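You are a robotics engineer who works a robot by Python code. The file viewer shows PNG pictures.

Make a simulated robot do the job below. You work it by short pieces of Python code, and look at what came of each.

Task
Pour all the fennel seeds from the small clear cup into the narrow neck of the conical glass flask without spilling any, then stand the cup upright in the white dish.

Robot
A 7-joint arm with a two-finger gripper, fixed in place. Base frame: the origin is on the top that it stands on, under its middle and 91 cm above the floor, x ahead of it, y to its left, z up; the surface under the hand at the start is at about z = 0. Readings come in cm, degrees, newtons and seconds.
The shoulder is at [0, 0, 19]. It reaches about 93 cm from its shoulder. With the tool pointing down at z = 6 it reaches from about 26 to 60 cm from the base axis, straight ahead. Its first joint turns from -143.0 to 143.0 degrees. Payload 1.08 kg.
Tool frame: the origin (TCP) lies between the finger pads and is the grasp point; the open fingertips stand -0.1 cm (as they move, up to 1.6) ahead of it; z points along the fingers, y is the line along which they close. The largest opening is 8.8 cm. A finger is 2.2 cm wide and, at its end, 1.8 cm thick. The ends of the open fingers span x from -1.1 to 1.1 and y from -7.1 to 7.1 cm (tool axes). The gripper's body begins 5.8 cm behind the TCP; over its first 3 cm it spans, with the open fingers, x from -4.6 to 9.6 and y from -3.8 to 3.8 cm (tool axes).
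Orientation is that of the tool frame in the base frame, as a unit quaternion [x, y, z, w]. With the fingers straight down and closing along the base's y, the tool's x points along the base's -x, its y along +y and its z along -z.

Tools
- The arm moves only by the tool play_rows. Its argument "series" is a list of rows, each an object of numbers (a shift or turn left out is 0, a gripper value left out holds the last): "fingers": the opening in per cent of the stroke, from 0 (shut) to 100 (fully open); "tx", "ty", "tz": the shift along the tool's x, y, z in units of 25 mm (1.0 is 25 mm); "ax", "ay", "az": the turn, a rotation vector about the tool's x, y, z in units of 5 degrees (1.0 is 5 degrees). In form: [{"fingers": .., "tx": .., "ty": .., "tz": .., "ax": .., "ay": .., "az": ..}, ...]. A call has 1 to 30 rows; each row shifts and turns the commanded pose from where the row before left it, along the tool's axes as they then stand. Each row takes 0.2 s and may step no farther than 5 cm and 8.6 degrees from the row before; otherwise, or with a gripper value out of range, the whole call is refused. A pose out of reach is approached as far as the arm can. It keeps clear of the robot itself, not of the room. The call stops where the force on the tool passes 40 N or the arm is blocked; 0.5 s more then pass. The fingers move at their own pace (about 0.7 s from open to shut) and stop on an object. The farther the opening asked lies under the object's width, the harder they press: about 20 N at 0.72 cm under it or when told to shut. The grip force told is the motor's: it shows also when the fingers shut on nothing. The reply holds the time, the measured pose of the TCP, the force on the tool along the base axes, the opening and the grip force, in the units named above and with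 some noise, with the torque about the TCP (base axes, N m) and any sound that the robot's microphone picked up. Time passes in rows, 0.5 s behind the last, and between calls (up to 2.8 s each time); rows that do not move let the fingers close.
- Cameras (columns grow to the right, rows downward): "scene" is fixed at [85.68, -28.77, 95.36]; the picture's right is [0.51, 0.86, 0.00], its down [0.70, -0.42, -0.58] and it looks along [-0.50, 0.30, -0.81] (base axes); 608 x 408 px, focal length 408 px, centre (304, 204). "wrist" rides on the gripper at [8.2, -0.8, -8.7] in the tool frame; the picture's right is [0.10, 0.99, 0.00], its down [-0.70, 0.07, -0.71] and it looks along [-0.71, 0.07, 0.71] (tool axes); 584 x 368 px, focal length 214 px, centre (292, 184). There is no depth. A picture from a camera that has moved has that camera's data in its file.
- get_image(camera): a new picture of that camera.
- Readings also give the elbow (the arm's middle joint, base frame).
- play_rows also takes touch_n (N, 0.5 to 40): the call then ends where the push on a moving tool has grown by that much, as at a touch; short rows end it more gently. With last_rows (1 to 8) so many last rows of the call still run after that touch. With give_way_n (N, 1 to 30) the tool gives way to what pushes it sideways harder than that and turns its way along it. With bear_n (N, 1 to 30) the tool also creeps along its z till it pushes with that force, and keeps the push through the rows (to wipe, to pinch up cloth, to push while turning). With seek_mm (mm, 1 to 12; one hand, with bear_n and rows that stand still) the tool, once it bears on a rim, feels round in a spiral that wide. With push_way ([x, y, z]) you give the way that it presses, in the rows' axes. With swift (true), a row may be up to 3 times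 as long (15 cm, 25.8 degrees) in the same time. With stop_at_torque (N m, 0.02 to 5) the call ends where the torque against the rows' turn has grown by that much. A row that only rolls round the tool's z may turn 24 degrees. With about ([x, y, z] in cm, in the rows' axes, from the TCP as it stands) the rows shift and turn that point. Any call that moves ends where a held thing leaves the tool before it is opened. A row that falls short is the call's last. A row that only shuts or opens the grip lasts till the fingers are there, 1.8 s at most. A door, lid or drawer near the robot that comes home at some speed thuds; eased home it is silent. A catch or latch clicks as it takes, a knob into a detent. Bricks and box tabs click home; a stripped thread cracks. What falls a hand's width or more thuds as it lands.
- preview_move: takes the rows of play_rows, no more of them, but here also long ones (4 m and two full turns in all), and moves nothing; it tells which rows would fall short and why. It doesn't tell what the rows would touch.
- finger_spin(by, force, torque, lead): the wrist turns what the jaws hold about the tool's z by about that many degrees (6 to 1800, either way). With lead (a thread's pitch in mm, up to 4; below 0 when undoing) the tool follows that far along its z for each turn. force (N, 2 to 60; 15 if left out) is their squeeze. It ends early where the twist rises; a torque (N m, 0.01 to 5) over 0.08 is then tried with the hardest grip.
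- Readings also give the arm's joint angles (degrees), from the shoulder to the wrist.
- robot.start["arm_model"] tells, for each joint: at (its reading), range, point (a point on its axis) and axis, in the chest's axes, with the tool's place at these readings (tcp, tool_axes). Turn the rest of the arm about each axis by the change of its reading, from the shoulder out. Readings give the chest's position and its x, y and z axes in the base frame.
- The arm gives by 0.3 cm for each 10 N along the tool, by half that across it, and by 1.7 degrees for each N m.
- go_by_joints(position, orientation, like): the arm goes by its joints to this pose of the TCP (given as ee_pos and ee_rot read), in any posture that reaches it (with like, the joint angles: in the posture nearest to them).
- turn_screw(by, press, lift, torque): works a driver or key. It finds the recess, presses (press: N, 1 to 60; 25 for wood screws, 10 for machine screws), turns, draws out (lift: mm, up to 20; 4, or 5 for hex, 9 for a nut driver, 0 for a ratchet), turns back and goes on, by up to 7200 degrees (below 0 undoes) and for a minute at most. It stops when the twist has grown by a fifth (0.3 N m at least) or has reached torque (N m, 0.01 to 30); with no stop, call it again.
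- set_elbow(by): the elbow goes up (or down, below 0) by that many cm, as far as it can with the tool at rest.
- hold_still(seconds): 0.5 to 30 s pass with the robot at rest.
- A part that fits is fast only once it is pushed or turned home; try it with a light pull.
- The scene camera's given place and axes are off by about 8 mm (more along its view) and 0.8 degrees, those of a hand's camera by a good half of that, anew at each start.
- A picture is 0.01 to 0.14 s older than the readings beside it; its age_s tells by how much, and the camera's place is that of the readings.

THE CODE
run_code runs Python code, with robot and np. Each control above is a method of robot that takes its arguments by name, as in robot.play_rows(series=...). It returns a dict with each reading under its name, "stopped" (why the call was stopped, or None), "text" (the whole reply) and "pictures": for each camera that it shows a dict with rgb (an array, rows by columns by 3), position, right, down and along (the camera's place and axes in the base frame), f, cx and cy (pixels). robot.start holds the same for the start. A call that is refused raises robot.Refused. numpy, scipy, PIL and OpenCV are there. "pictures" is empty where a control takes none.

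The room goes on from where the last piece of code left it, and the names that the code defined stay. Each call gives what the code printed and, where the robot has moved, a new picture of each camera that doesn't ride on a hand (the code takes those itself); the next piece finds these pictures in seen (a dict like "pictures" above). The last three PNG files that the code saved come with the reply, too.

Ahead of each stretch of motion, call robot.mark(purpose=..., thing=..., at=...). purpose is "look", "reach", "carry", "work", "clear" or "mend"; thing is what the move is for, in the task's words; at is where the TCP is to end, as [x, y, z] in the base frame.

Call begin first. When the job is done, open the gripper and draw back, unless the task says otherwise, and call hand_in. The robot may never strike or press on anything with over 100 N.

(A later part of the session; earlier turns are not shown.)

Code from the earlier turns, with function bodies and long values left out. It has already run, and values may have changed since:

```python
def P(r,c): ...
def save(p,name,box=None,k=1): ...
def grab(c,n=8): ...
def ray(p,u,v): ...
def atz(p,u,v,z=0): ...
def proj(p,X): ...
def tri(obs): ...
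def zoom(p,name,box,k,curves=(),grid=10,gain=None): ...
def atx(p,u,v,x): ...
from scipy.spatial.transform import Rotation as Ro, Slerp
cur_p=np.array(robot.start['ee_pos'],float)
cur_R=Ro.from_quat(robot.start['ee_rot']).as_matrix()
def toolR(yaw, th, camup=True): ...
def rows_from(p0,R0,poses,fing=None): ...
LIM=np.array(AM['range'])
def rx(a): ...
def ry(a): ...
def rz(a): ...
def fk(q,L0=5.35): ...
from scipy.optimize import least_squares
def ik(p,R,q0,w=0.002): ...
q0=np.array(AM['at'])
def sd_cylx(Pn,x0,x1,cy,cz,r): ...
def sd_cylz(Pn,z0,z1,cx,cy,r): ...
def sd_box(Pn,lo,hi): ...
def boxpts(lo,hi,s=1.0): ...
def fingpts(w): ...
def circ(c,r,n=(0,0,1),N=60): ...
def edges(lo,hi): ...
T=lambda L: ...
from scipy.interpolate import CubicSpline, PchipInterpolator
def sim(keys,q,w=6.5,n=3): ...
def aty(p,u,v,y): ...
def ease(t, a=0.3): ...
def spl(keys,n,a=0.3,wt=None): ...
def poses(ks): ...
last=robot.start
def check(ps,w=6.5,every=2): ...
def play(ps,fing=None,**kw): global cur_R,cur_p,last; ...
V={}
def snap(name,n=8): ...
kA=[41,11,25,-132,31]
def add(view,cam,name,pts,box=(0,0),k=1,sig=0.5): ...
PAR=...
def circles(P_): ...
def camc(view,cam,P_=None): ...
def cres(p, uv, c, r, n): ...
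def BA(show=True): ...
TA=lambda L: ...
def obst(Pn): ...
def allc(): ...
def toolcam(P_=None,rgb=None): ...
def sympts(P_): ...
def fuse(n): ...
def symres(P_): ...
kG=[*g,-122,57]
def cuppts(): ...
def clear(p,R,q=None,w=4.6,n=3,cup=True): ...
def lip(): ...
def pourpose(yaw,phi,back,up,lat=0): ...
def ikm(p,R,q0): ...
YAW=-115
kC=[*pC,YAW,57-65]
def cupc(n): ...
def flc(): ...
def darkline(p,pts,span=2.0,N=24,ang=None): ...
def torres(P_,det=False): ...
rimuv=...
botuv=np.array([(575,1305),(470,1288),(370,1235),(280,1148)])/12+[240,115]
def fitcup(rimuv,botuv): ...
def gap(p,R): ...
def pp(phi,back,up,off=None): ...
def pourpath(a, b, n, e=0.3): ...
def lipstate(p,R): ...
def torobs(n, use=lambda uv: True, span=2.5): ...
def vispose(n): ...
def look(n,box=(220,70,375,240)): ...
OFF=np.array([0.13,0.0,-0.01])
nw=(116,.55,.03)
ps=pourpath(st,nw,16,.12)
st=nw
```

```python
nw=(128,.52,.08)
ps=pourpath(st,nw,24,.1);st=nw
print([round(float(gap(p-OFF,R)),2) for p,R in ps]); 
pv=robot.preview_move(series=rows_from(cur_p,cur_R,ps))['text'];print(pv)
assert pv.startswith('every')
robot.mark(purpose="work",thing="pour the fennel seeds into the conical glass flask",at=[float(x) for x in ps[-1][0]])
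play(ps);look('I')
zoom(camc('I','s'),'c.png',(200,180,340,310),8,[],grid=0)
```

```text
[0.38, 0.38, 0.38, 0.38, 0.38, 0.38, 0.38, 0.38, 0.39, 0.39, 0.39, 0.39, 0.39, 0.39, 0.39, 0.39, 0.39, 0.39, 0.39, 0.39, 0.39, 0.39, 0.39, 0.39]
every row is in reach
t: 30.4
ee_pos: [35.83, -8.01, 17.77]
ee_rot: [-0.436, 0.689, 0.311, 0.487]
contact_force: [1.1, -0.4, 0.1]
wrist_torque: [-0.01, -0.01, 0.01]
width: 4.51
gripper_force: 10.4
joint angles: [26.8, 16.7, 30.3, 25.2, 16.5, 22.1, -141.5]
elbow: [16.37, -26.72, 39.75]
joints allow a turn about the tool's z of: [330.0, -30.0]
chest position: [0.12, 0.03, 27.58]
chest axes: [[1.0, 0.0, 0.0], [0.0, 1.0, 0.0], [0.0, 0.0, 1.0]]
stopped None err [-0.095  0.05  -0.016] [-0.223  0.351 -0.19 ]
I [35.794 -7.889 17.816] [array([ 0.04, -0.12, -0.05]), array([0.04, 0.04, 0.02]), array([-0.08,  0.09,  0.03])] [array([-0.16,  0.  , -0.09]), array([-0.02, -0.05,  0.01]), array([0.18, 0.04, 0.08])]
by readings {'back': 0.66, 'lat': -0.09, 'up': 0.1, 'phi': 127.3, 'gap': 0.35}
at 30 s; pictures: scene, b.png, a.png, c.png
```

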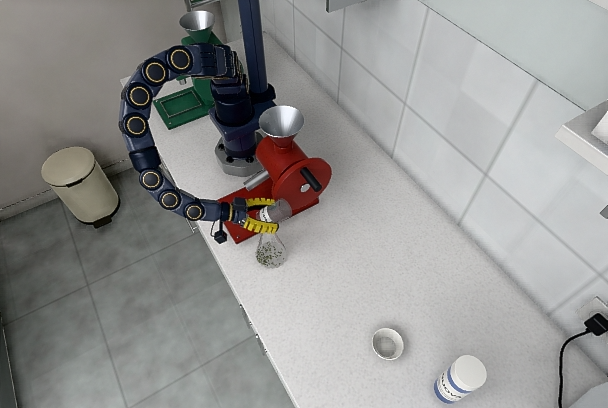

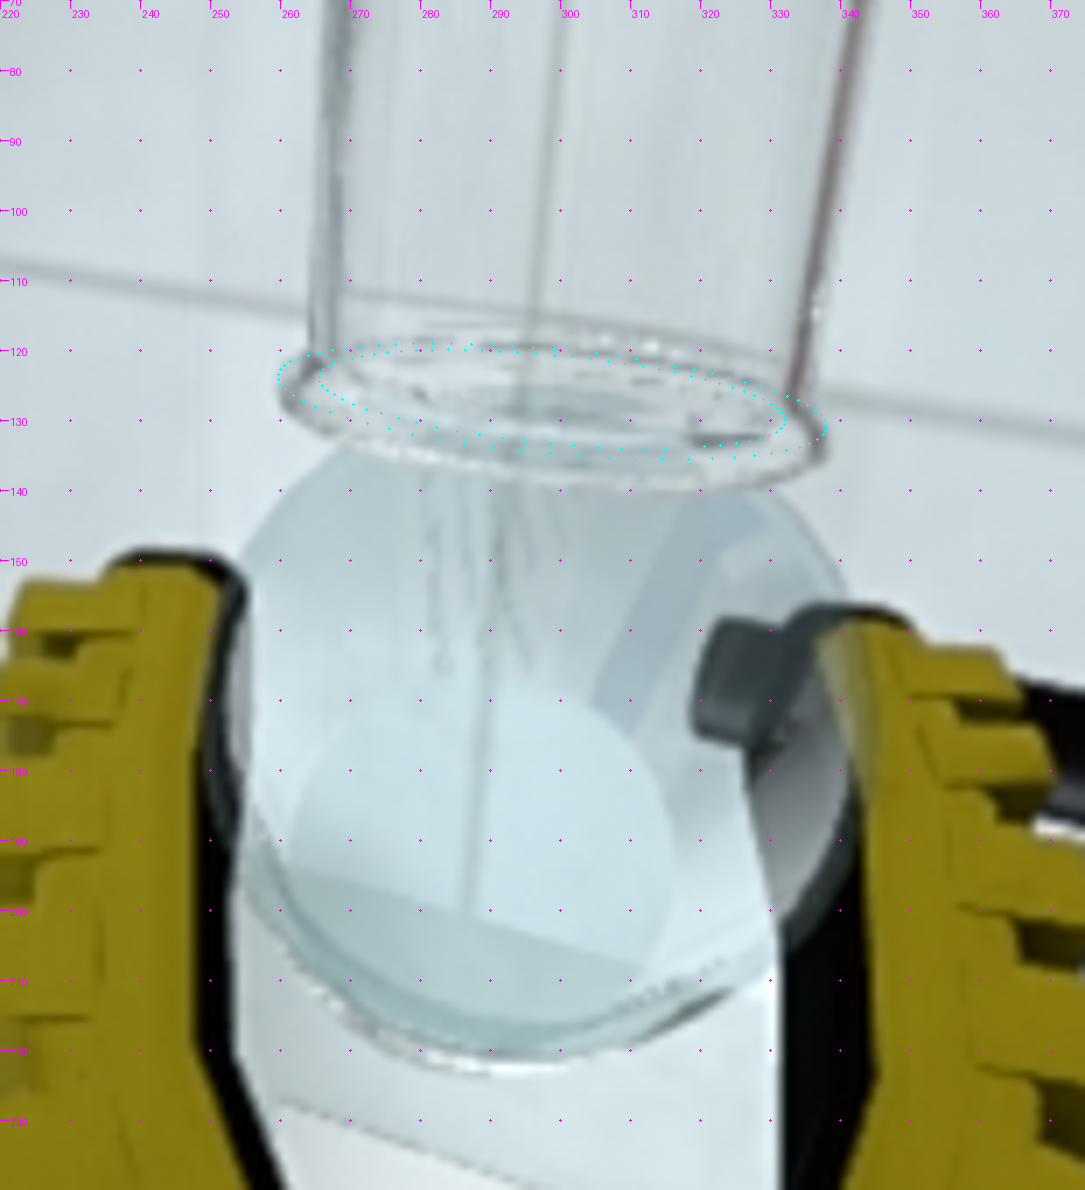

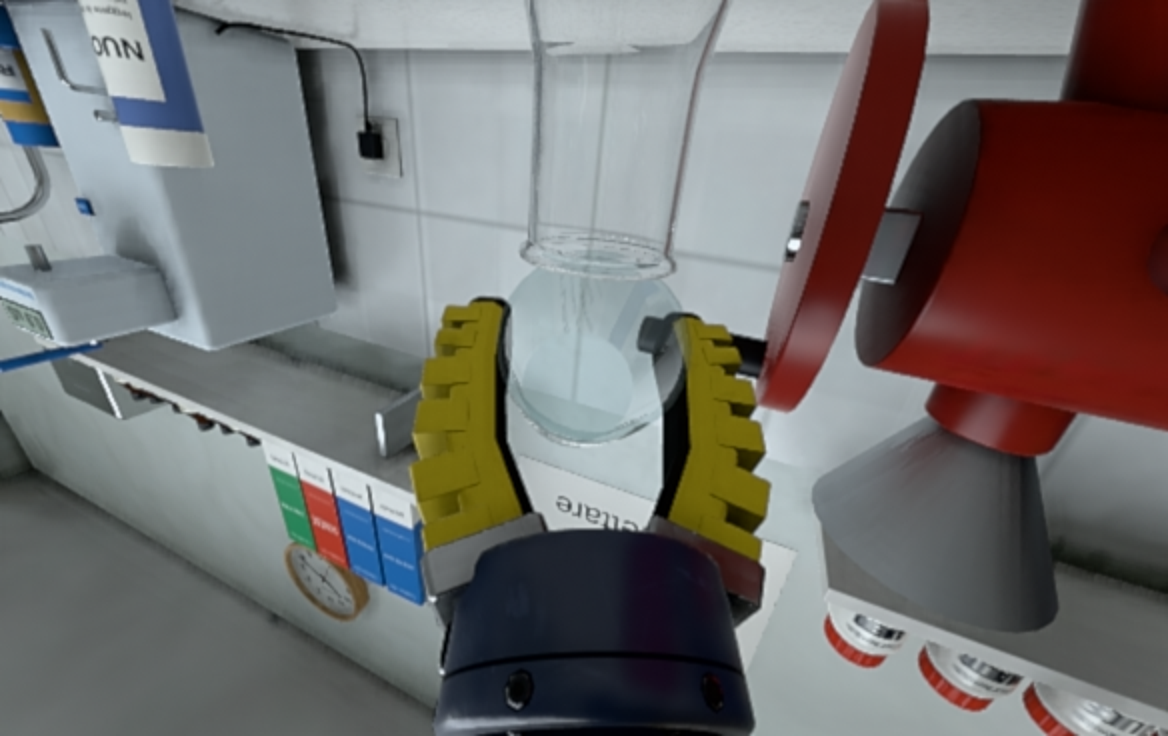

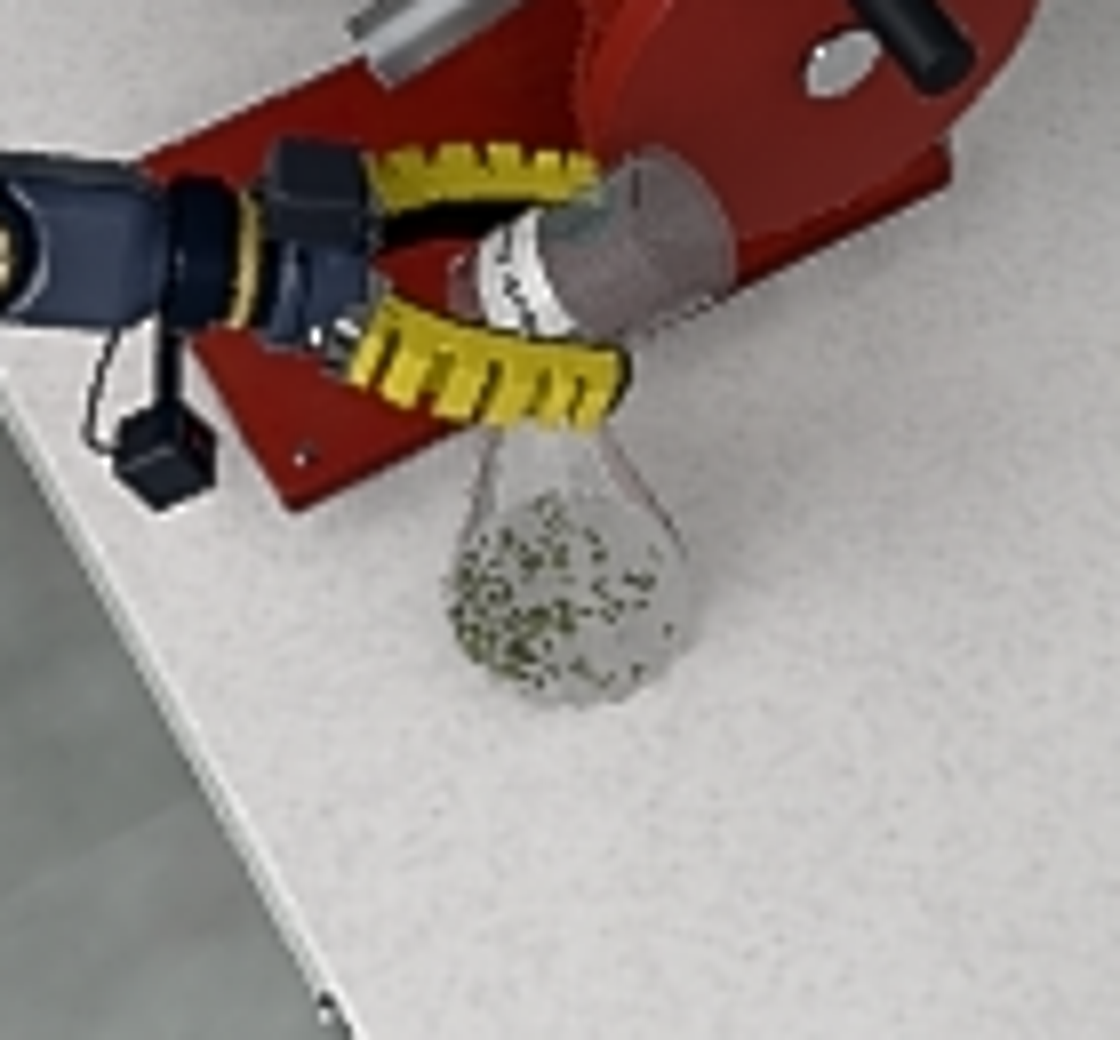

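```python
PAR['hop']=np.array([20.3,4.4,28.3,5.4])
_c=circles
def circles(P_):
    d=_c(P_); d['hop']=(P_['hop'][:3],P_['hop'][3],(0,0,1)); return d
add('A','s','hop',[(237,405),(420,405),(330,342),(328,471)],(200,20),4)
add('E','w','hop',[(872,612)],k=2,sig=1.5);add('F','w','hop',[(849,586)],k=2,sig=1.5);add('H','w','hop',[(834,555),(1137,685),(1110,706)],k=2,sig=1.5);add('I','w','hop',[(812,500),(1057,605),(1020,630)],k=2,sig=1.5)
BA(False)
for k in ('wt','wr','cup','fl','dish','hop'): print(k,PAR[k])
zoom(camc('I','w'),'a.png',(380,180,560,340),6,allc())
zoom(camc('E','w'),'b.png',(70,35,150,95),12,allc(),gain=(30,220))
zoom(camc('D','w'),'c.png',(70,55,150,130),12,allc(),gain=(30,220))
```

```text
wt [-0.173 -0.093 -0.736]
wr [0.097 0.234 0.58 ]
cup [32.221 11.5    2.364  7.051  2.346]
fl [35.307 -9.113  4.111 14.437  1.564  1.822  1.832]
dish [70.7    1.759  2.795  3.453  0.393  2.261]
hop [20.158  4.642 28.942  5.451]
at 30 s; pictures: a.png, b.png, c.png
```

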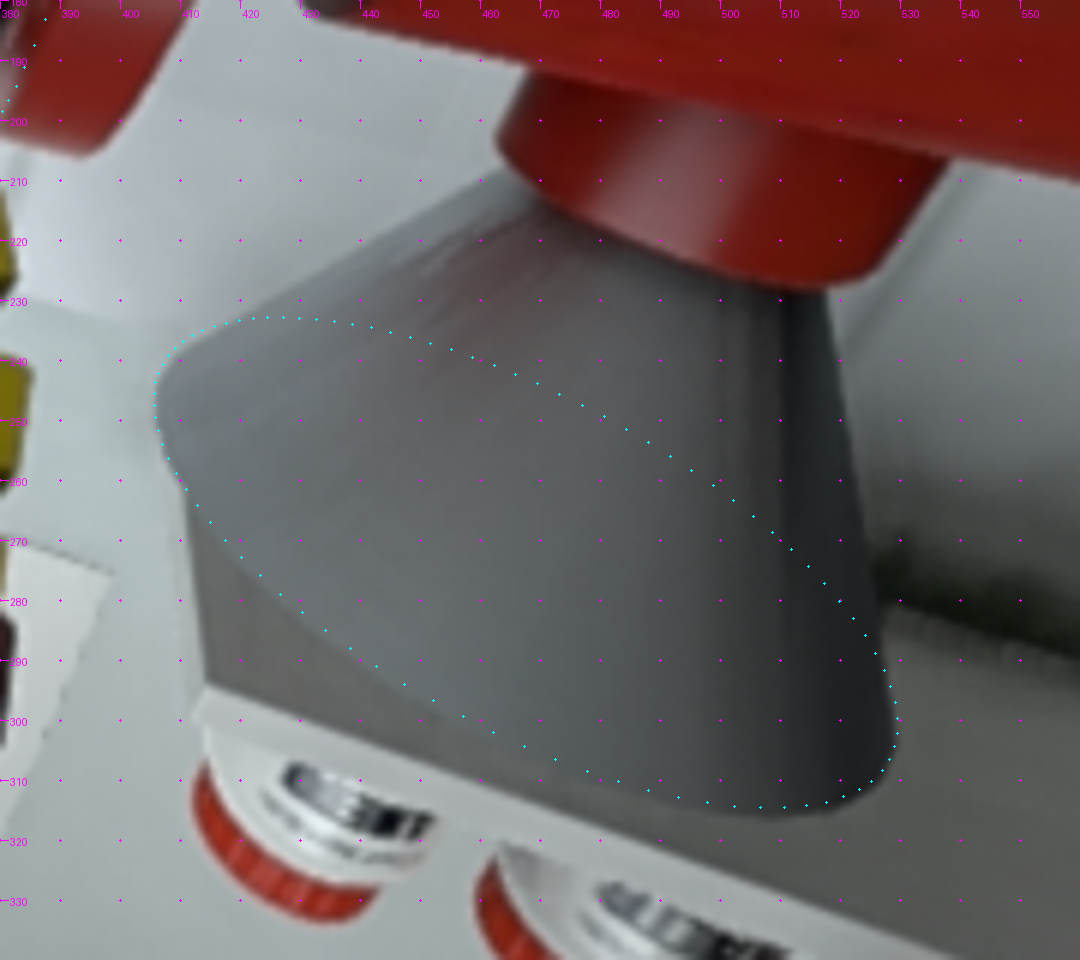

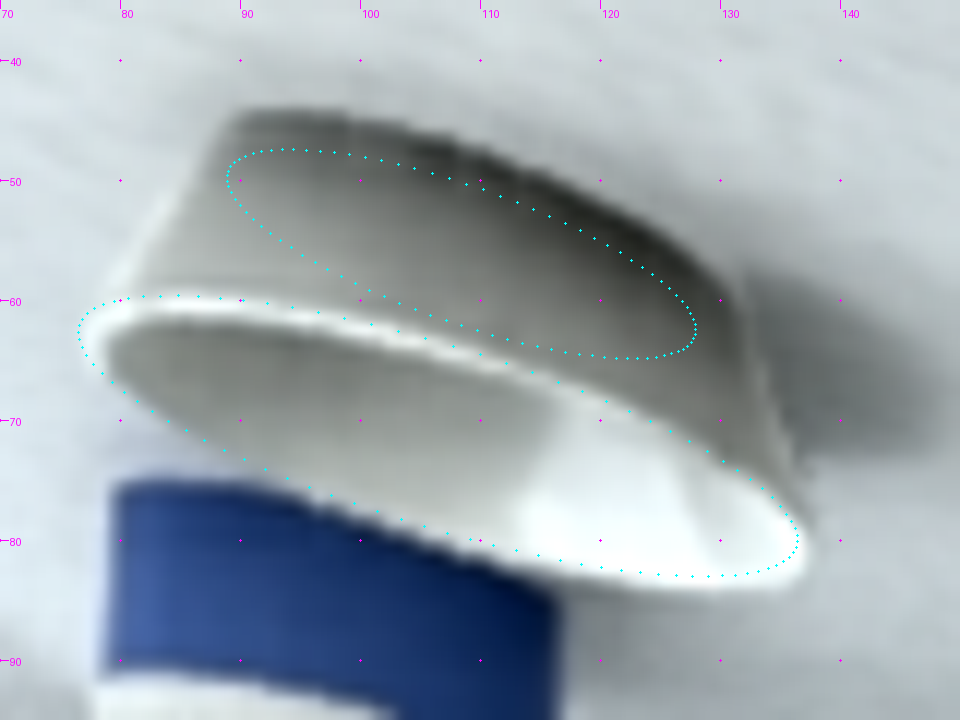

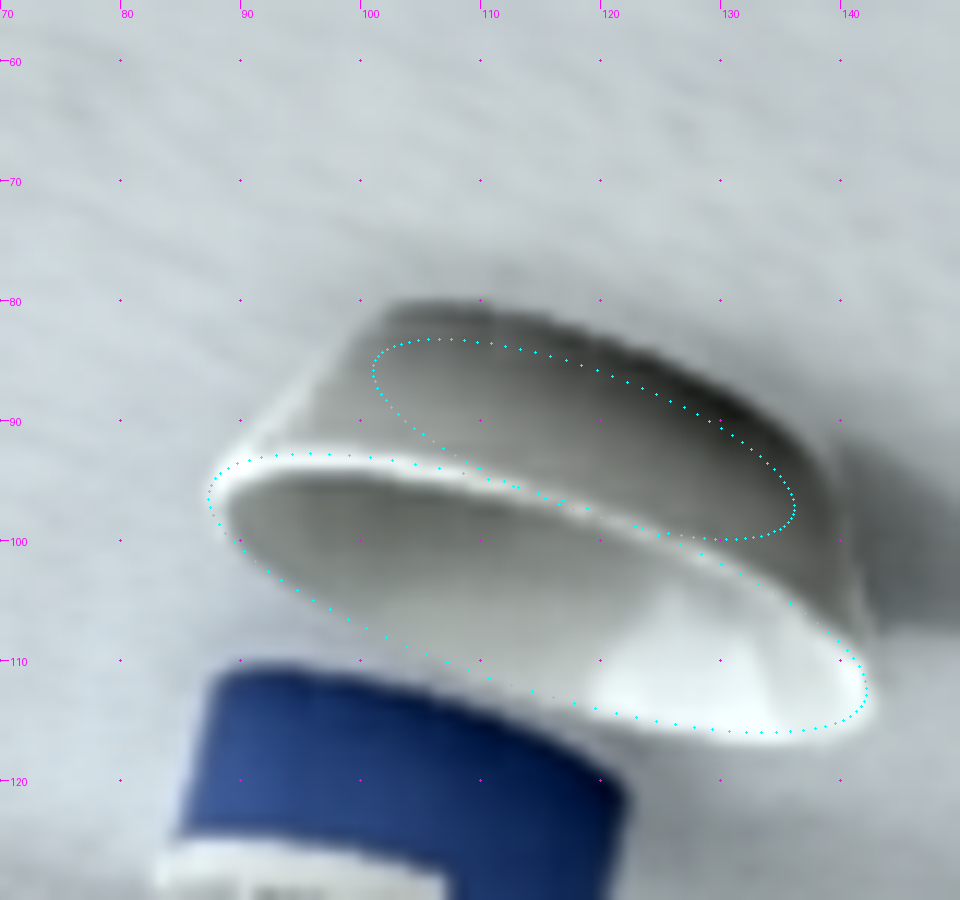

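```python
_o=obst
def obst(Pn):
    o=_o(Pn);h=PAR['hop'];o['hopper']=sd_cylz(Pn,20,h[2]+.1,h[0],h[1],h[3]+.05);return o
TC=toolcam();c=PAR['cup'];RC=c[2];HC=c[3];RIM,AX=fitcup(rimuv,botuv);BOT=RIM-AX*HC
THG=np.degrees(np.arctan2(AX[0],-AX[2]));print(THG,BOT)
def place(yaw,dz):
    d=PAR['dish'];R=toolR(yaw,THG);return np.array([d[0],d[1],d[4]+dz])-R@BOT,R
def ikfix(p,R,q0,j,val):
    def f(q):
        a,B,_=fk(q); return np.r_[a-p,20*Ro.from_matrix(B@R.T).as_rotvec(),(q[j]-val)*.1]
    r=least_squares(f,q0,bounds=(LIM[:,0],LIM[:,1]));return r.x,np.linalg.norm(r.fun[:6])
for yaw in (0,4,8,12):
    for j7 in (-165,-155,-140):
        p,R=place(yaw,0);q,e=ikfix(p,R,np.array([5,29,-3,10,-20,-3,-160.]),6,j7)
        q2,e2=ik(*place(yaw,3),q);q2,e2=ik(*place(yaw,6),q2)
        print(yaw,q.round(0),round(e,2),q2.round(0),[x for x in clear(p,R,q,n=6) if x[0][:3]=='arm'][:2])
```

```text
[ 1.992 -0.007 -1.438 -0.001  0.   ] [-0.051  0.008] [ 0.3  0.2 -0.1 -0.3 -0.2 -0.4 -0.7 -0.   0.5  0.8  0.  -0.5  0.6  0.1
 -0.6 -0.3  0.6 -0.7  0.9 -0.3 -0.2  0.2 -0.  -0.   0. ]
56.50801946500405 [-3.888  0.001  2.453]
0 [ -14.   30.    9.   11.  -17.   -3. -165.] 0.0 [ -16.   27.   11.   12.  -18.   -2. -168.] [('arm-hopper', 1.9), ('arm-handle', 3.3)]
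0 [ -18.   30.   11.   10.  -28.   -3. -155.] 0.0 [ -19.   27.   13.   12.  -30.   -2. -157.] [('arm-hopper', 1.6), ('arm-handle', 2.9)]
0 [ -22.   31.   14.    9.  -43.   -3. -140.] 0.0 [ -23.   27.   15.   11.  -46.   -2. -142.] [('arm-hopper', 1.1), ('arm-handle', 2.4)]
4 [  -2.   30.    1.   11.  -18.   -4. -165.] 0.0 [  -1.   26.    0.   13.  -19.   -3. -163.] [('arm-hopper', 2.2), ('arm-handle', 4.1)]
4 [  -8.   30.    6.   11.  -29.   -4. -155.] 0.0 [  -7.   26.    5.   13.  -31.   -3. -155.] [('arm-hopper', 2.1), ('arm-handle', 3.9)]
4 [ -15.   30.   11.   10.  -46.   -4. -140.] 0.0 [ -14.   27.   11.   12.  -49.   -3. -140.] [('arm-hopper', 1.7), ('arm-handle', 3.3)]
8 [  14.   30.   -9.   10.  -17.   -3. -165.] 0.0 [  21.   27.  -15.   11.  -22.   -2. -154.] [('arm-hopper', 2.5), ('arm-handle', 4.8)]
8 [   6.   30.   -4.   11.  -29.   -4. -155.] 0.0 [   9.   26.   -7.   13.  -34.   -3. -147.] [('arm-hopper', 2.2), ('arm-handle', 4.8)]
8 [  -6.   30.    5.   11.  -48.   -5. -140.] 0.0 [  -4.   26.    4.   13.  -51.   -4. -137.] [('arm-hopper', 2.0), ('arm-handle', 4.4)]
12 [  36.   34.  -22.    5.  -24.    2. -165.] 0.19 [  44.   33.  -28.    3.  -16.    5. -172.] [('arm-hopper', 3.7), ('arm-wheel', 4.8)]
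12 [  29.   32.  -18.    7.  -31.   -1. -155.] 0.25 [  19.   27.  -12.   12.  -57.   -3. -124.] [('arm-hopper', 3.2), ('arm-handle', 5.3)]
12 [  12.   30.   -7.   10.  -47.   -4. -140.] 0.0 [  13.   27.   -8.   12.  -56.   -4. -128.] [('arm-hopper', 2.3), ('arm-handle', 5.5)]
at 30 s; pictures: none, as the robot has not moved
```

```python
kI=[*cur_p,YAW,57-128]
p1,_=pp(123,.7,2.2)
kL=[42,-9,26,-108,-38]
ks=spl([kI,[*p1,YAW,57-123],kL],11,a=.3); psL=poses(ks)
print([round(float(gap(p-OFF,R)),2) for p,R in psL]); check(psL,4.6,2)
q=np.array(last['joint angles'])
for p,R in psL: q,e=ik(p,R,q)
pT,RT=place(5.5,6)
qT,e=ikfix(pT,RT,np.array([5,26,-3,13,-20,-3,-160.]),6,-160);print(qT,e)
def jline(q,qT):
    for t in np.linspace(0,1,21)[1:]:
        qq=q+(qT-q)*t;p,R,_=fk(qq);print(round(t,2),p.round(1),round(float(np.degrees(np.arccos((R@AX)[2])))),clear(p,R,qq,n=2))
jline(q,qT)
```

```text
[0.63, 1.42, 2.5, 3.55, 4.58, 5.61, 6.65, 7.72, 8.76, 9.54, 9.82]
1 [36.  -7.8 19. ] [  27.   16.   29.   26.   16.   21. -138.] 0.0 [('cup-flask', 1.3), ('fing-wheel', 2.3)]
3 [36.5 -7.7 21.2] [  28.   13.   27.   26.   14.   20. -131.] 0.0 [('fing-wheel', 3.2), ('cup-flask', 3.6)]
5 [37.7 -7.8 23.2] [  25.   12.   23.   26.   14.   20. -123.] 0.0 [('fing-wheel', 4.9), ('cup-flask', 5.7)]
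7 [39.7 -8.3 24.9] [  20.   11.   19.   24.   14.   21. -116.] 0.0 [('fing-wheel', 7.4), ('cup-handle', 7.7)]
9 [41.7 -8.9 25.9] [  17.   12.   16.   21.   13.   23. -111.] 0.0 [('cup-handle', 9.1), ('cup-flask', 9.6)]
10 [42. -9. 26.] [  17.   12.   15.   21.   13.   23. -111.] 0.0 [('cup-handle', 9.4), ('fing-flask', 9.8)]
every row is in reach
[   5.996   26.358   -4.594   13.128  -20.135   -2.933 -160.   ] 1.1945299833925967e-11
0.05 [ 43.2 -10.4  24.3] 90 [('fing-flask', 7.9), ('cup-flask', 9.2)]
0.1 [ 44.4 -11.7  22.7] 85 [('fing-flask', 6.7), ('cup-flask', 8.8)]
0.15 [ 45.7 -12.9  21.3] 79 [('fing-flask', 6.6), ('cup-flask', 8.8)]
0.2 [ 47.  -14.   20.1] 74 [('fing-flask', 7.1), ('cup-flask', 9.1)]
0.25 [ 48.5 -15.   19. ] 69 [('fing-flask', 8.2), ('cup-flask', 9.8)]
0.3 [ 49.9 -15.8  18. ] 64 [('fing-flask', 9.9), ('arm-hopper', 10.0)]
0.35 [ 51.5 -16.5  17.2] 59 [('arm-hopper', 9.8), ('fing-flask', 11.7)]
0.4 [ 53.2 -16.8  16.5] 54 [('arm-hopper', 9.6), ('cup-table', 11.9)]
0.45 [ 54.9 -17.   15.8] 49 [('arm-hopper', 9.4), ('cup-table', 11.1)]
0.5 [ 56.6 -16.8  15.3] 44 [('arm-hopper', 9.0), ('cup-table', 10.4)]
0.55 [ 58.4 -16.3  14.8] 39 [('arm-hopper', 8.6), ('cup-table', 9.8)]
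0.6 [ 60.2 -15.6  14.3] 34 [('arm-hopper', 8.2), ('cup-table', 9.2)]
0.65 [ 62.  -14.5  13.9] 30 [('arm-hopper', 7.8), ('cup-table', 8.8)]
0.7 [ 63.7 -13.1  13.5] 25 [('arm-hopper', 7.4), ('cup-table', 8.3)]
0.75 [ 65.3 -11.3  13.1] 20 [('arm-hopper', 7.0), ('cup-table', 8.0)]
0.8 [66.8 -9.3 12.6] 16 [('arm-hopper', 6.6), ('cup-table', 7.6)]
0.85 [68.1 -6.9 12.2] 12 [('arm-hopper', 6.1), ('cup-table', 7.3)]
0.9 [69.2 -4.3 11.8] 8 [('arm-hopper', 5.7), ('cup-table', 7.0)]
0.95 [70.2 -1.4 11.4] 4 [('arm-hopper', 5.3), ('cup-table', 6.7)]
1.0 [70.8  1.8 11. ] 0 [('arm-hopper', 4.9), ('cup-table', 6.4)]
at 30 s; pictures: scene
```

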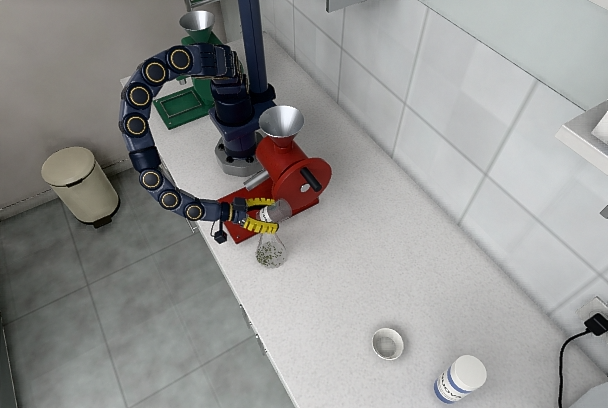

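```python
robot.mark(purpose="carry",thing="small clear cup to the white dish",at=[float(x) for x in place(5.5,0)[0]])
play(psL);w,s=snap('L');fuse('L')
save(w,'a.png',None,2.5);zoom(camc('L','s'),'c.png',(200,180,340,310),8,flc(),grid=0)
pT,RT=place(5.5,5)
qT,e=ikfix(pT,RT,qT,6,-160);print(qT,e)
jline(np.array(last['joint angles']),qT)
```

```text
t: 33.1
ee_pos: [41.82, -8.92, 26.03]
ee_rot: [-0.556, 0.766, 0.191, 0.261]
contact_force: [0.6, 0.1, -0.1]
wrist_torque: [-0.01, 0.02, 0.01]
width: 4.51
gripper_force: 10.7
joint angles: [21.5, 11.7, 10.5, 21.4, 20.8, 23.0, -113.9]
elbow: [23.45, -17.05, 54.45]
joints allow a turn about the tool's z of: [300.0, -70.0]
chest position: [0.12, 0.03, 27.58]
chest axes: [[1.0, 0.0, 0.0], [0.0, 1.0, 0.0], [0.0, 0.0, 1.0]]
stopped None err [-0.18  0.08  0.03] [-0.215  0.213 -0.005]
L [41.848 -8.863 26.075] [array([-0.03, -0.06, -0.04]), array([ 0.06,  0.1 , -0.02]), array([-0.03, -0.04,  0.06])] [array([0.02, 0.09, 0.01]), array([-0.04, -0.02,  0.  ]), array([ 0.02, -0.07, -0.01])]
[   3.911   26.852   -2.952   12.977  -21.451   -3.225 -160.   ] 4.167618247816048e-13
0.05 [ 43.  -10.2  24.3] 89 [('fing-flask', 7.9), ('cup-flask', 9.1)]
0.1 [ 44.2 -11.4  22.6] 85 [('fing-flask', 6.5), ('cup-flask', 8.5)]
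0.15 [ 45.4 -12.5  21.1] 80 [('fing-flask', 6.1), ('cup-flask', 8.3)]
0.2 [ 46.7 -13.5  19.7] 75 [('fing-flask', 6.5), ('cup-flask', 8.6)]
0.25 [ 48.1 -14.4  18.5] 70 [('fing-flask', 7.6), ('cup-flask', 9.2)]
0.3 [ 49.6 -15.2  17.4] 65 [('fing-flask', 9.3), ('arm-hopper', 10.1)]
0.35 [ 51.2 -15.8  16.4] 60 [('arm-hopper', 9.8), ('fing-flask', 10.9)]
0.4 [ 52.8 -16.1  15.6] 55 [('arm-hopper', 9.6), ('cup-table', 11.1)]
0.45 [ 54.5 -16.2  14.8] 50 [('arm-hopper', 9.4), ('cup-table', 10.1)]
0.5 [ 56.3 -16.1  14.2] 45 [('arm-hopper', 8.9), ('cup-table', 9.3)]
0.55 [ 58.1 -15.6  13.6] 40 [('arm-hopper', 8.5), ('cup-table', 8.6)]
0.6 [ 59.9 -14.9  13.1] 35 [('arm-hopper', 8.1), ('cup-table', 8.1)]
0.65 [ 61.7 -13.8  12.7] 30 [('cup-table', 7.5), ('arm-hopper', 7.6)]
0.7 [ 63.4 -12.5  12.2] 26 [('cup-table', 7.1), ('arm-hopper', 7.2)]
0.75 [ 65.1 -10.8  11.8] 21 [('arm-hopper', 6.7), ('cup-table', 6.7)]
0.8 [66.6 -8.9 11.5] 17 [('arm-hopper', 6.3), ('cup-table', 6.4)]
0.85 [68.  -6.6 11.1] 12 [('arm-hopper', 5.8), ('cup-table', 6.1)]
0.9 [69.1 -4.  10.7] 8 [('arm-hopper', 5.4), ('cup-table', 5.8)]
0.95 [70.1 -1.3 10.4] 4 [('arm-hopper', 4.9), ('cup-table', 5.6)]
1.0 [70.8  1.8 10. ] 0 [('arm-hopper', 4.5), ('cup-table', 5.4)]
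at 33 s; pictures: scene, a.png, c.png
```

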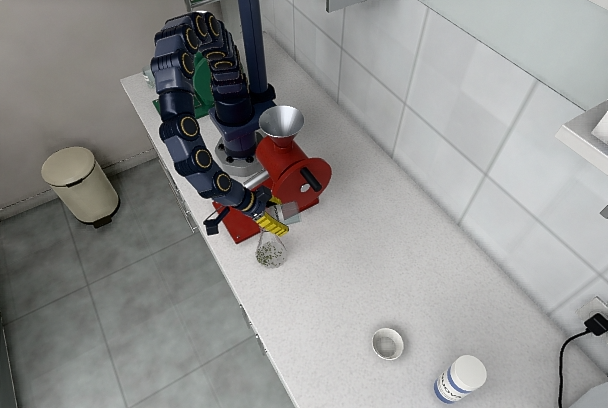

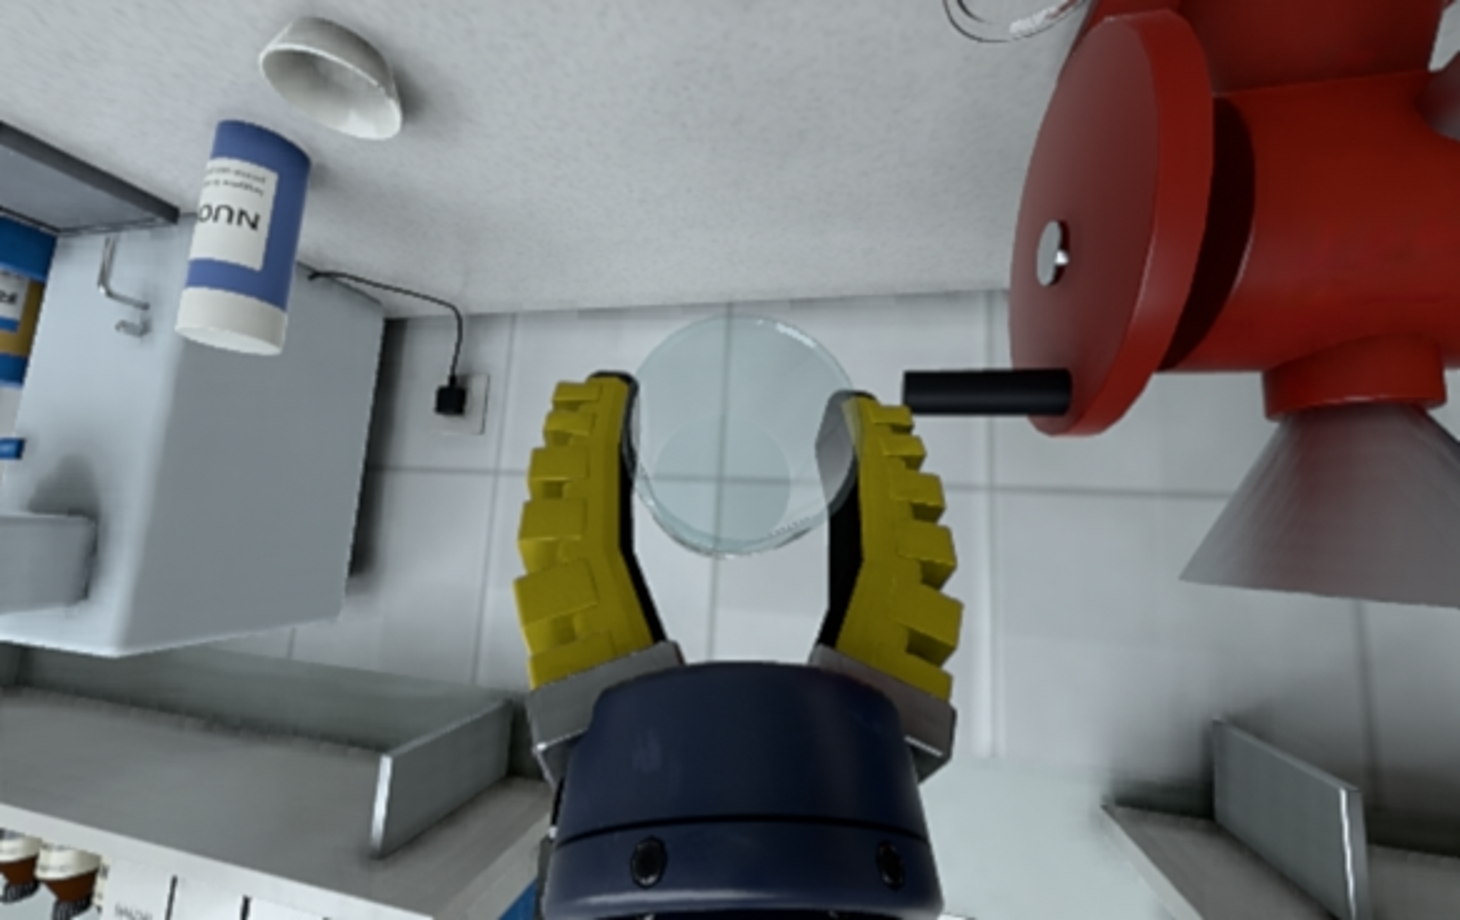

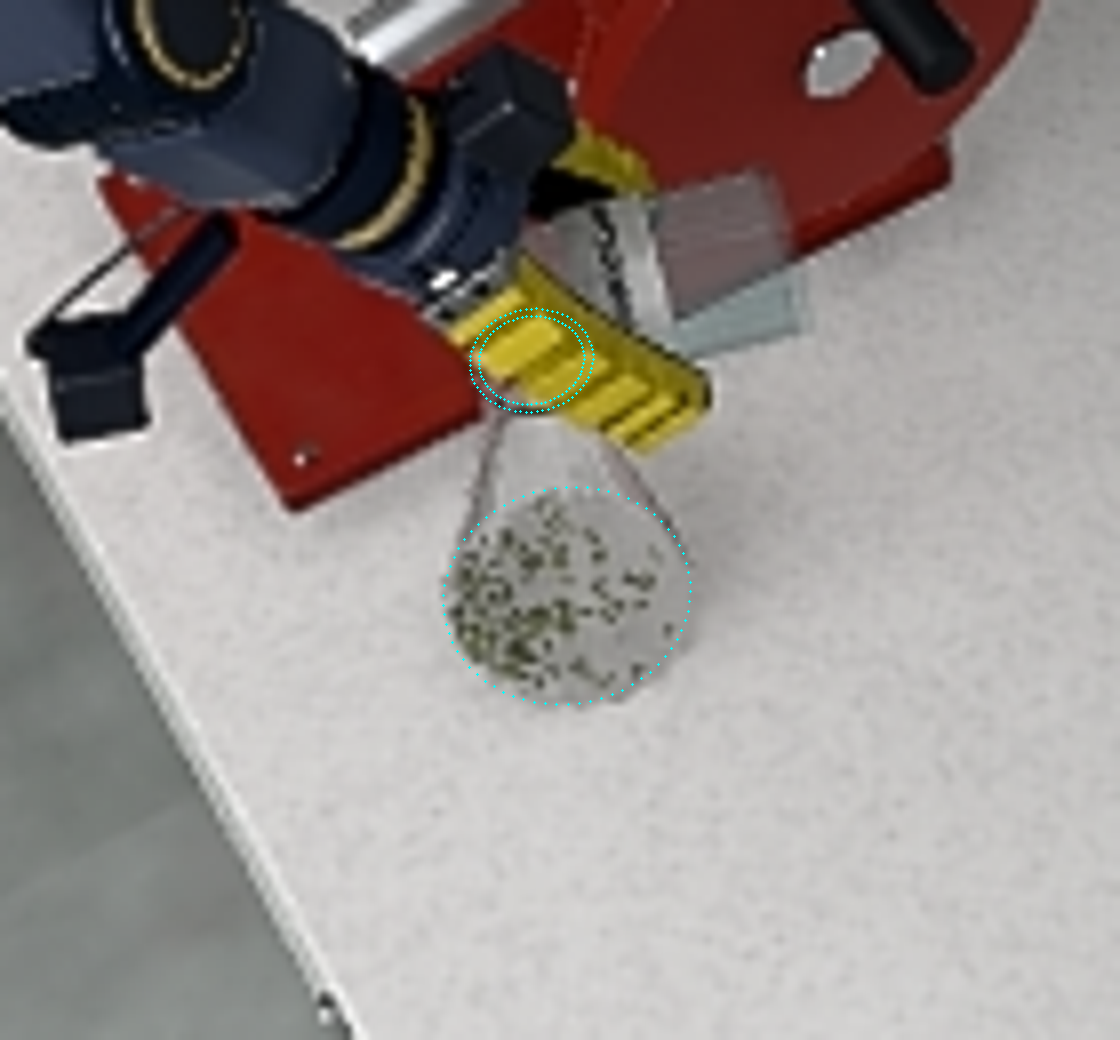

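```python
robot.mark(purpose="carry",thing="small clear cup to the white dish",at=[float(x) for x in place(5.5,0)[0]])
r=robot.go_by_joints(position=[float(x) for x in pT],orientation=[float(x) for x in Ro.from_matrix(RT).as_quat()],like=[float(x) for x in qT])
print(r['text'],r['stopped']);last=r;cur_p,cur_R=pT.copy(),RT.copy()
w,s=snap('T');fuse('T')
print(V['T']['p']-pT,np.degrees(Ro.from_matrix(V['T']['R']@RT.T).as_rotvec()))
save(w,'a.png',None,2);zoom(camc('T','w'),'b.png',(225,110,365,260),8,allc(),gain=(60,230));zoom(camc('T','s'),'c.png',(200,140,440,380),5,[],grid=0)
```

```text
Traceback (most recent call last):
  File "code40", line 3, in <module>
    r=robot.go_by_joints(position=[float(x) for x in pT],orientation=[float(x) for x in Ro.from_matrix(RT).as_quat()],like=[float(x) for x in qT])
Refused: it found no way there; nothing moved
at 33 s; pictures: scene
```

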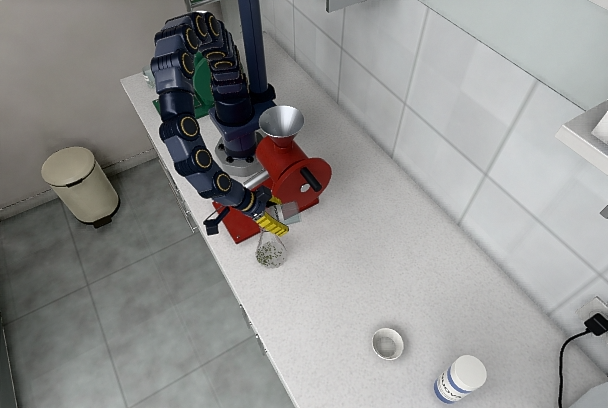

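```python
def jac(q):
    p,R,_=fk(q);J=np.zeros((6,7))
    for i in range(7):
        d=np.zeros(7);d[i]=1e-3;p2,R2,_=fk(q+d);J[:,i]=np.r_[p2-p,20*Ro.from_matrix(R2@R.T).as_rotvec()]/1e-3
    return p,R,J
def track(q,ps,W,sub=4):
    q=np.array(q,float);p0,R0,_=fk(q);Q=[];Wi=np.diag(1/np.array(W,float)**2)
    for p1,R1 in ps:
        for t in np.arange(1,sub+1)/sub:
            pt=p0+(p1-p0)*t;Rt=Ro.from_rotvec(Ro.from_matrix(R1@R0.T).as_rotvec()*t).as_matrix()@R0
            for it in range(2):
                p,R,J=jac(q);e=np.r_[pt-p,20*Ro.from_matrix(Rt@R.T).as_rotvec()]
                q=np.clip(q+Wi@J.T@np.linalg.solve(J@Wi@J.T+1e-5*np.eye(6),e),LIM[:,0],LIM[:,1])
        p0,R0=p1,R1;Q.append(q.copy())
    return np.array(Q)
WS=([1]*7,[1,1.7,1.4,2,1,1.7,1],[1,3,2,4,1,3,1])
for W in WS:
    print(W,track(q0,poses(spl([[38.9,-6.1,39.6,-180,0],[40.3,3.5,33.5,-154,15],kA],12)),W)[-1].round(0),
      track(V['G']['q'],poses(spl([kG,[33.2,11.35,5.5,-122,56.5],[38.8,10.5,8.5,-120,49],[44.2,3,14,-117,31],[41.8,-3.8,19,-115,8],kC],22,a=.25)),W)[-1].round(0),track(V['I']['q'],psL,W)[-1].round(0))
print(V['A']['q'],V['C']['q'],V['L']['q'])
qL=V['L']['q']
def jpath(qs,n,pE,RE,a=.25):
    f=PchipInterpolator(np.linspace(0,1,len(qs)),np.array(qs)); pa,Ra,_=fk(qs[0]);pb,Rb,_=fk(qs[-1]);out=[]
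    for t in ease(np.arange(1,n+1)/n,a):
        p,R,_=fk(f(t)); rv=Ro.from_matrix(cur_R@Ra.T).as_rotvec()*(1-t)+Ro.from_matrix(RE@Rb.T).as_rotvec()*t
        out.append((p+(cur_p-pa)*(1-t)+(pE-pb)*t,Ro.from_rotvec(rv).as_matrix()@R))
    return out
qM=(qL+qT)/2+[-6,-1.5,-2,0,0,0,0]
for qs in ([qL,qT],[qL,qM,qT]):
    psT=jpath(qs,24,pT,RT);print(psT[11][0])
    for W in WS:
        Q=track(qL,psT+[place(5.5,3),place(5.5,0)],W);print(Q[11].round(0),Q[23].round(0),Q[-1].round(0),[x for x in clear(*place(5.5,0),Q[-1],n=6) if x[0][:3]=='arm'][:2])
    print(robot.preview_move(series=rows_from(cur_p,cur_R,psT+[place(5.5,0)]))['text'])
```

```text
[1, 1, 1, 1, 1, 1, 1] [ -9.  18. -10.  11.  -1.  37. -26.] [  3.   9.  14.  28. -27.  13. -61.] [  22.   12.   10.   21.   22.   23. -115.]
[1, 1.7, 1.4, 2, 1, 1.7, 1] [-11.  18.  -8.  11.  -3.  36. -26.] [  4.   9.  12.  28. -21.  13. -65.] [  20.   12.   12.   21.   18.   23. -113.]
[1, 3, 2, 4, 1, 3, 1] [-15.  18.  -6.  11.  -7.  36. -26.] [  7.  10.   8.  28.  -9.  13. -72.] [  16.   12.   15.   21.   13.   23. -111.]
[ -8.8  17.8 -10.1  10.9  -1.   36.6 -25.8] [  3.2   9.3  14.1  27.7 -26.4  13.4 -62. ] [  21.5   11.7   10.5   21.4   20.8   23.  -113.9]
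[ 56.416 -16.109  14.124]
[  18.   19.   -1.   17.    7.   10. -139.] [  35.   30.  -24.    7.  -56.    3. -120.] [  36.   35.  -24.    4.  -62.    4. -124.] [('arm-hopper', 3.3), ('arm-wheel', 3.9)]
[  16.   19.    1.   17.    5.   10. -138.] [  -4.   27.    3.   13.  -34.   -3. -151.] [  -5.   30.    4.   11.  -33.   -4. -152.] [('arm-hopper', 2.2), ('arm-handle', 4.1)]
[  14.   19.    3.   17.    1.   10. -138.] [   3.   27.   -2.   13.  -23.   -3. -159.] [   1.   30.   -1.   11.  -22.   -4. -161.] [('arm-hopper', 2.2), ('arm-handle', 4.4)]
every row is in reach
[59.376 -8.607 18.684]
[  13.   18.   -4.   17.    9.   10. -140.] [  36.   31.  -25.    7.  -52.    3. -125.] [  37.   35.  -24.    4.  -60.    4. -129.] [('arm-hopper', 3.4), ('arm-wheel', 3.6)]
[  11.   18.   -2.   17.    6.   10. -139.] [  -5.   27.    4.   13.  -36.   -4. -150.] [  -7.   30.    5.   11.  -35.   -4. -150.] [('arm-hopper', 2.1), ('arm-handle', 4.1)]
[   8.   18.    1.   17.    1.   10. -138.] [   3.   27.   -2.   13.  -23.   -3. -159.] [   1.   30.   -1.   11.  -22.   -4. -162.] [('arm-hopper', 2.2), ('arm-handle', 4.4)]
every row is in reach
at 33 s; pictures: scene
```

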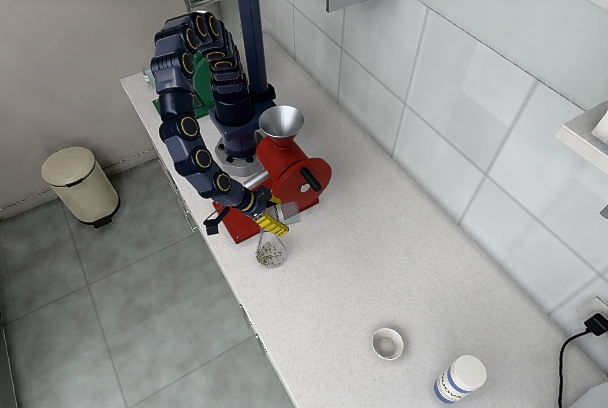

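```python
import time,itertools
t0=time.time();res=[]
kL=[*cur_p,-108,-38]
for yE,ym,tm,zm in itertools.product((-8,-3,2,7,14),(-65,-50,-35),(10,25,40),(20,)):
    pE,RE=place(yE,5);ks=spl([kL,[58,-6,zm,ym,tm],[*pE,yE,THG]],22,.25);P_=poses(ks)+[place(yE,2.5),place(yE,0)]
    Q=track(qL,P_,[1]*7,2)
    cl=[x for x in clear(*P_[-1],Q[-1],n=6) if x[0][:3]=='arm'][0]
    res.append((yE,ym,tm,Q[-1].round(0),cl,np.abs(np.diff(Q,axis=0)).sum().round(0),np.abs(np.diff(Q,axis=0)).max().round(0),np.linalg.norm(fk(Q[-1])[0]-P_[-1][0]).round(2)))
    print(*res[-1])
    if time.time()-t0>50:break
```

```text
-8 -65 10 [  34.   36.  -25.    3.  -76.    9. -105.] ('arm-handle', 1.1) 258.0 10.0 0.0
-8 -65 25 [  32.   36.  -25.    3.  -77.    9. -102.] ('arm-handle', 1.2) 243.0 8.0 0.0
-8 -65 40 [ 31.  35. -24.   4. -79.   9. -98.] ('arm-handle', 1.5) 264.0 8.0 0.0
-8 -50 10 [  35.   37.  -26.    2.  -75.   10. -109.] ('arm-handle', 1.0) 276.0 12.0 0.02
-8 -50 25 [  34.   37.  -26.    2.  -75.   10. -108.] ('arm-handle', 1.0) 249.0 10.0 0.0
-8 -50 40 [  33.   36.  -25.    3.  -77.    9. -103.] ('arm-handle', 1.2) 274.0 10.0 0.0
-8 -35 10 [  35.   37.  -26.    2.  -74.   10. -111.] ('arm-handle', 1.2) 318.0 15.0 1.53
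-8 -35 25 [  36.   37.  -26.    1.  -74.   10. -112.] ('arm-wheel', 1.4) 294.0 14.0 2.19
-8 -35 40 [  35.   37.  -26.    2.  -75.   10. -109.] ('arm-handle', 1.0) 309.0 15.0 0.0
-3 -65 10 [  36.   36.  -26.    3.  -73.    8. -112.] ('arm-wheel', 2.2) 261.0 10.0 0.0
-3 -65 25 [  34.   35.  -25.    4.  -75.    7. -107.] ('arm-hopper', 2.3) 250.0 8.0 0.0
-3 -65 40 [  32.   34.  -24.    5.  -79.    7. -101.] ('arm-hopper', 2.2) 273.0 8.0 0.0
-3 -50 10 [  37.   37.  -26.    2.  -71.    8. -116.] ('arm-wheel', 1.7) 275.0 12.0 0.0
-3 -50 25 [  36.   36.  -26.    3.  -72.    8. -113.] ('arm-wheel', 2.0) 251.0 10.0 0.0
-3 -50 40 [  34.   35.  -25.    4.  -75.    7. -107.] ('arm-hopper', 2.3) 279.0 11.0 0.0
-3 -35 10 [  38.   37.  -27.    2.  -70.    8. -118.] ('arm-wheel', 1.8) 316.0 16.0 1.14
-3 -35 25 [  38.   37.  -27.    2.  -70.    8. -119.] ('arm-wheel', 1.9) 290.0 14.0 1.55
-3 -35 40 [  36.   37.  -26.    3.  -72.    8. -114.] ('arm-wheel', 2.0) 306.0 15.0 0.0
2 -65 10 [  37.   36.  -25.    4.  -68.    6. -119.] ('arm-wheel', 3.1) 258.0 9.0 0.0
2 -65 25 [  35.   35.  -24.    4.  -72.    5. -111.] ('arm-hopper', 2.9) 257.0 8.0 0.0
2 -65 40 [  33.   34.  -23.    5.  -78.    4. -104.] ('arm-hopper', 2.7) 283.0 8.0 0.0
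2 -50 10 [  38.   36.  -26.    3.  -65.    6. -124.] ('arm-wheel', 2.6) 270.0 12.0 0.0
2 -50 25 [  37.   36.  -25.    3.  -67.    6. -120.] ('arm-wheel', 3.0) 254.0 10.0 0.0
2 -50 40 [  35.   35.  -24.    5.  -73.    5. -111.] ('arm-hopper', 2.8) 284.0 11.0 0.0
2 -35 10 [  39.   37.  -26.    2.  -64.    6. -126.] ('arm-wheel', 2.4) 312.0 18.0 0.0
2 -35 25 [  39.   37.  -26.    2.  -63.    6. -127.] ('arm-wheel', 2.3) 283.0 13.0 0.0
2 -35 40 [  37.   36.  -25.    4.  -68.    6. -119.] ('arm-wheel', 3.1) 305.0 15.0 0.0
7 -65 10 [  36.   35.  -23.    5.  -59.    3. -128.] ('arm-hopper', 3.3) 251.0 8.0 0.0
7 -65 25 [  33.   34.  -22.    6.  -69.    2. -116.] ('arm-hopper', 3.1) 266.0 8.0 0.0
7 -65 40 [  32.   33.  -21.    6.  -78.    2. -106.] ('arm-hopper', 3.0) 294.0 8.0 0.0
7 -50 10 [  37.   35.  -24.    4.  -54.    4. -135.] ('arm-hopper', 3.5) 255.0 10.0 0.0
7 -50 25 [  35.   34.  -23.    5.  -60.    3. -127.] ('arm-hopper', 3.3) 256.0 9.0 0.0
7 -50 40 [  33.   34.  -22.    6.  -70.    2. -114.] ('arm-hopper', 3.1) 293.0 10.0 0.0
7 -35 10 [   9.   30.   -6.   11.  -19.   -4. -164.] ('arm-hopper', 2.2) 242.0 7.0 0.0
7 -35 25 [  38.   36.  -24.    4.  -53.    4. -137.] ('arm-hopper', 3.6) 272.0 13.0 0.0
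7 -35 40 [  35.   34.  -23.    5.  -62.    3. -125.] ('arm-hopper', 3.3) 309.0 15.0 0.0
14 -65 10 [  41.   37.  -25.    1.  -12.    5. -172.] ('arm-wheel', 3.9) 322.0 23.0 2.01
14 -65 25 [  24.   32.  -14.    8.  -65.   -2. -122.] ('arm-hopper', 3.0) 296.0 8.0 0.0
14 -65 40 [  27.   32.  -16.    7.  -78.   -2. -109.] ('arm-hopper', 3.1) 317.0 9.0 0.0
14 -50 10 [  41.   37.  -25.    1.  -12.    5. -172.] ('arm-wheel', 3.9) 265.0 9.0 2.01
14 -50 25 [  17.   31.  -10.   10.  -57.   -4. -131.] ('arm-hopper', 2.6) 307.0 12.0 0.0
14 -50 40 [  25.   32.  -15.    8.  -69.   -2. -118.] ('arm-hopper', 3.0) 316.0 10.0 0.0
14 -35 10 [  41.   37.  -25.    1.  -12.    5. -172.] ('arm-wheel', 3.9) 272.0 7.0 2.01
14 -35 25 [  41.   37.  -25.    1.  -12.    5. -172.] ('arm-wheel', 3.9) 289.0 12.0 2.01
14 -35 40 [  20.   31.  -12.    9.  -59.   -3. -128.] ('arm-hopper', 2.8) 352.0 14.0 0.0
at 33 s; pictures: none, as the robot has not moved
```

```python
YE=8
pE,RE=place(YE,4.5);ps=poses(spl([kL,[58,-6,20,-65,27],[*pE,YE,THG]],26,.25))
Q=track(qL,ps+[place(YE,2),place(YE,0)],[1]*7,2)
cl=[clear(p,R,q,n=1)[0] for (p,R),q in zip(ps,Q)];print(cl,Q[-3:].round(0))
rows=rows_from(cur_p,cur_R,ps);print(max(5*np.linalg.norm([r['ax'],r['ay'],r['az']]) for r in rows))
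pv=robot.preview_move(series=rows_from(cur_p,cur_R,ps+[place(YE,2),place(YE,-.5)]))['text'];print(pv)
assert pv.startswith('every') and min(c[1] for c in cl)>3
robot.mark(purpose="carry",thing="small clear cup to the white dish",at=[float(x) for x in place(YE,0)[0]])
play(ps)
w,s=snap('T');fuse('T')
print(V['T']['p']-pE,np.degrees(Ro.from_matrix(V['T']['R']@RE.T).as_rotvec()))
save(w,'a.png',None,2);zoom(camc('T','w'),'b.png',(225,110,365,260),8,allc(),gain=(60,230));zoom(camc('T','s'),'c.png',(200,140,440,380),5,[],grid=0)
```

```text
[('cup-handle', 9.4), ('cup-handle', 9.6), ('fing-flask', 9.6), ('fing-flask', 9.6), ('fing-flask', 9.8), ('fing-flask', 10.2), ('arm-hopper', 10.3), ('arm-hopper', 10.1), ('arm-hopper', 9.9), ('arm-hopper', 9.7), ('arm-hopper', 9.6), ('arm-hopper', 9.3), ('arm-hopper', 9.1), ('arm-hopper', 8.9), ('arm-hopper', 8.8), ('arm-hopper', 8.6), ('arm-hopper', 8.5), ('arm-hopper', 8.2), ('arm-hopper', 7.7), ('arm-hopper', 6.9), ('arm-hopper', 6.1), ('arm-hopper', 5.5), ('arm-hopper', 5.2), ('arm-hopper', 5.1), ('arm-hopper', 4.8), ('arm-hopper', 4.7)] [[  31.   30.  -21.    8.  -67.    1. -111.]
 [  32.   32.  -22.    7.  -69.    1. -113.]
 [  32.   33.  -21.    6.  -71.    2. -114.]]
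7.846487826731413
every row is in reach
t: 38.7
ee_pos: [70.72, 1.91, 9.35]
ee_rot: [0.879, 0.061, 0.472, -0.034]
contact_force: [-0.7, -0.2, -1.4]
wrist_torque: [0.02, -0.04, 0.03]
width: 4.51
gripper_force: 10.4
joint angles: [32.0, 29.7, -21.9, 8.3, -68.1, 1.0, -109.2]
elbow: [37.92, -3.62, 30.76]
joints allow a turn about the tool's z of: [330.0, -160.0]
chest position: [0.12, 0.03, 27.58]
chest axes: [[1.0, 0.0, 0.0], [0.0, 1.0, 0.0], [0.0, 0.0, 1.0]]
stopped None err [-0.079  0.136 -0.139] [0.12  0.047 0.007]
T [70.656  1.899  9.292] [array([0.06, 0.01, 0.06]), array([-0.03,  0.04, -0.03]), array([-0.04, -0.05, -0.03])] [array([ 0.04, -0.  , -0.01]), array([-0.05, -0.05,  0.06]), array([ 0.01,  0.06, -0.05])]
[-0.143  0.125 -0.197] [0.084 0.051 0.019]
at 39 s; pictures: scene, a.png, b.png, c.png
```

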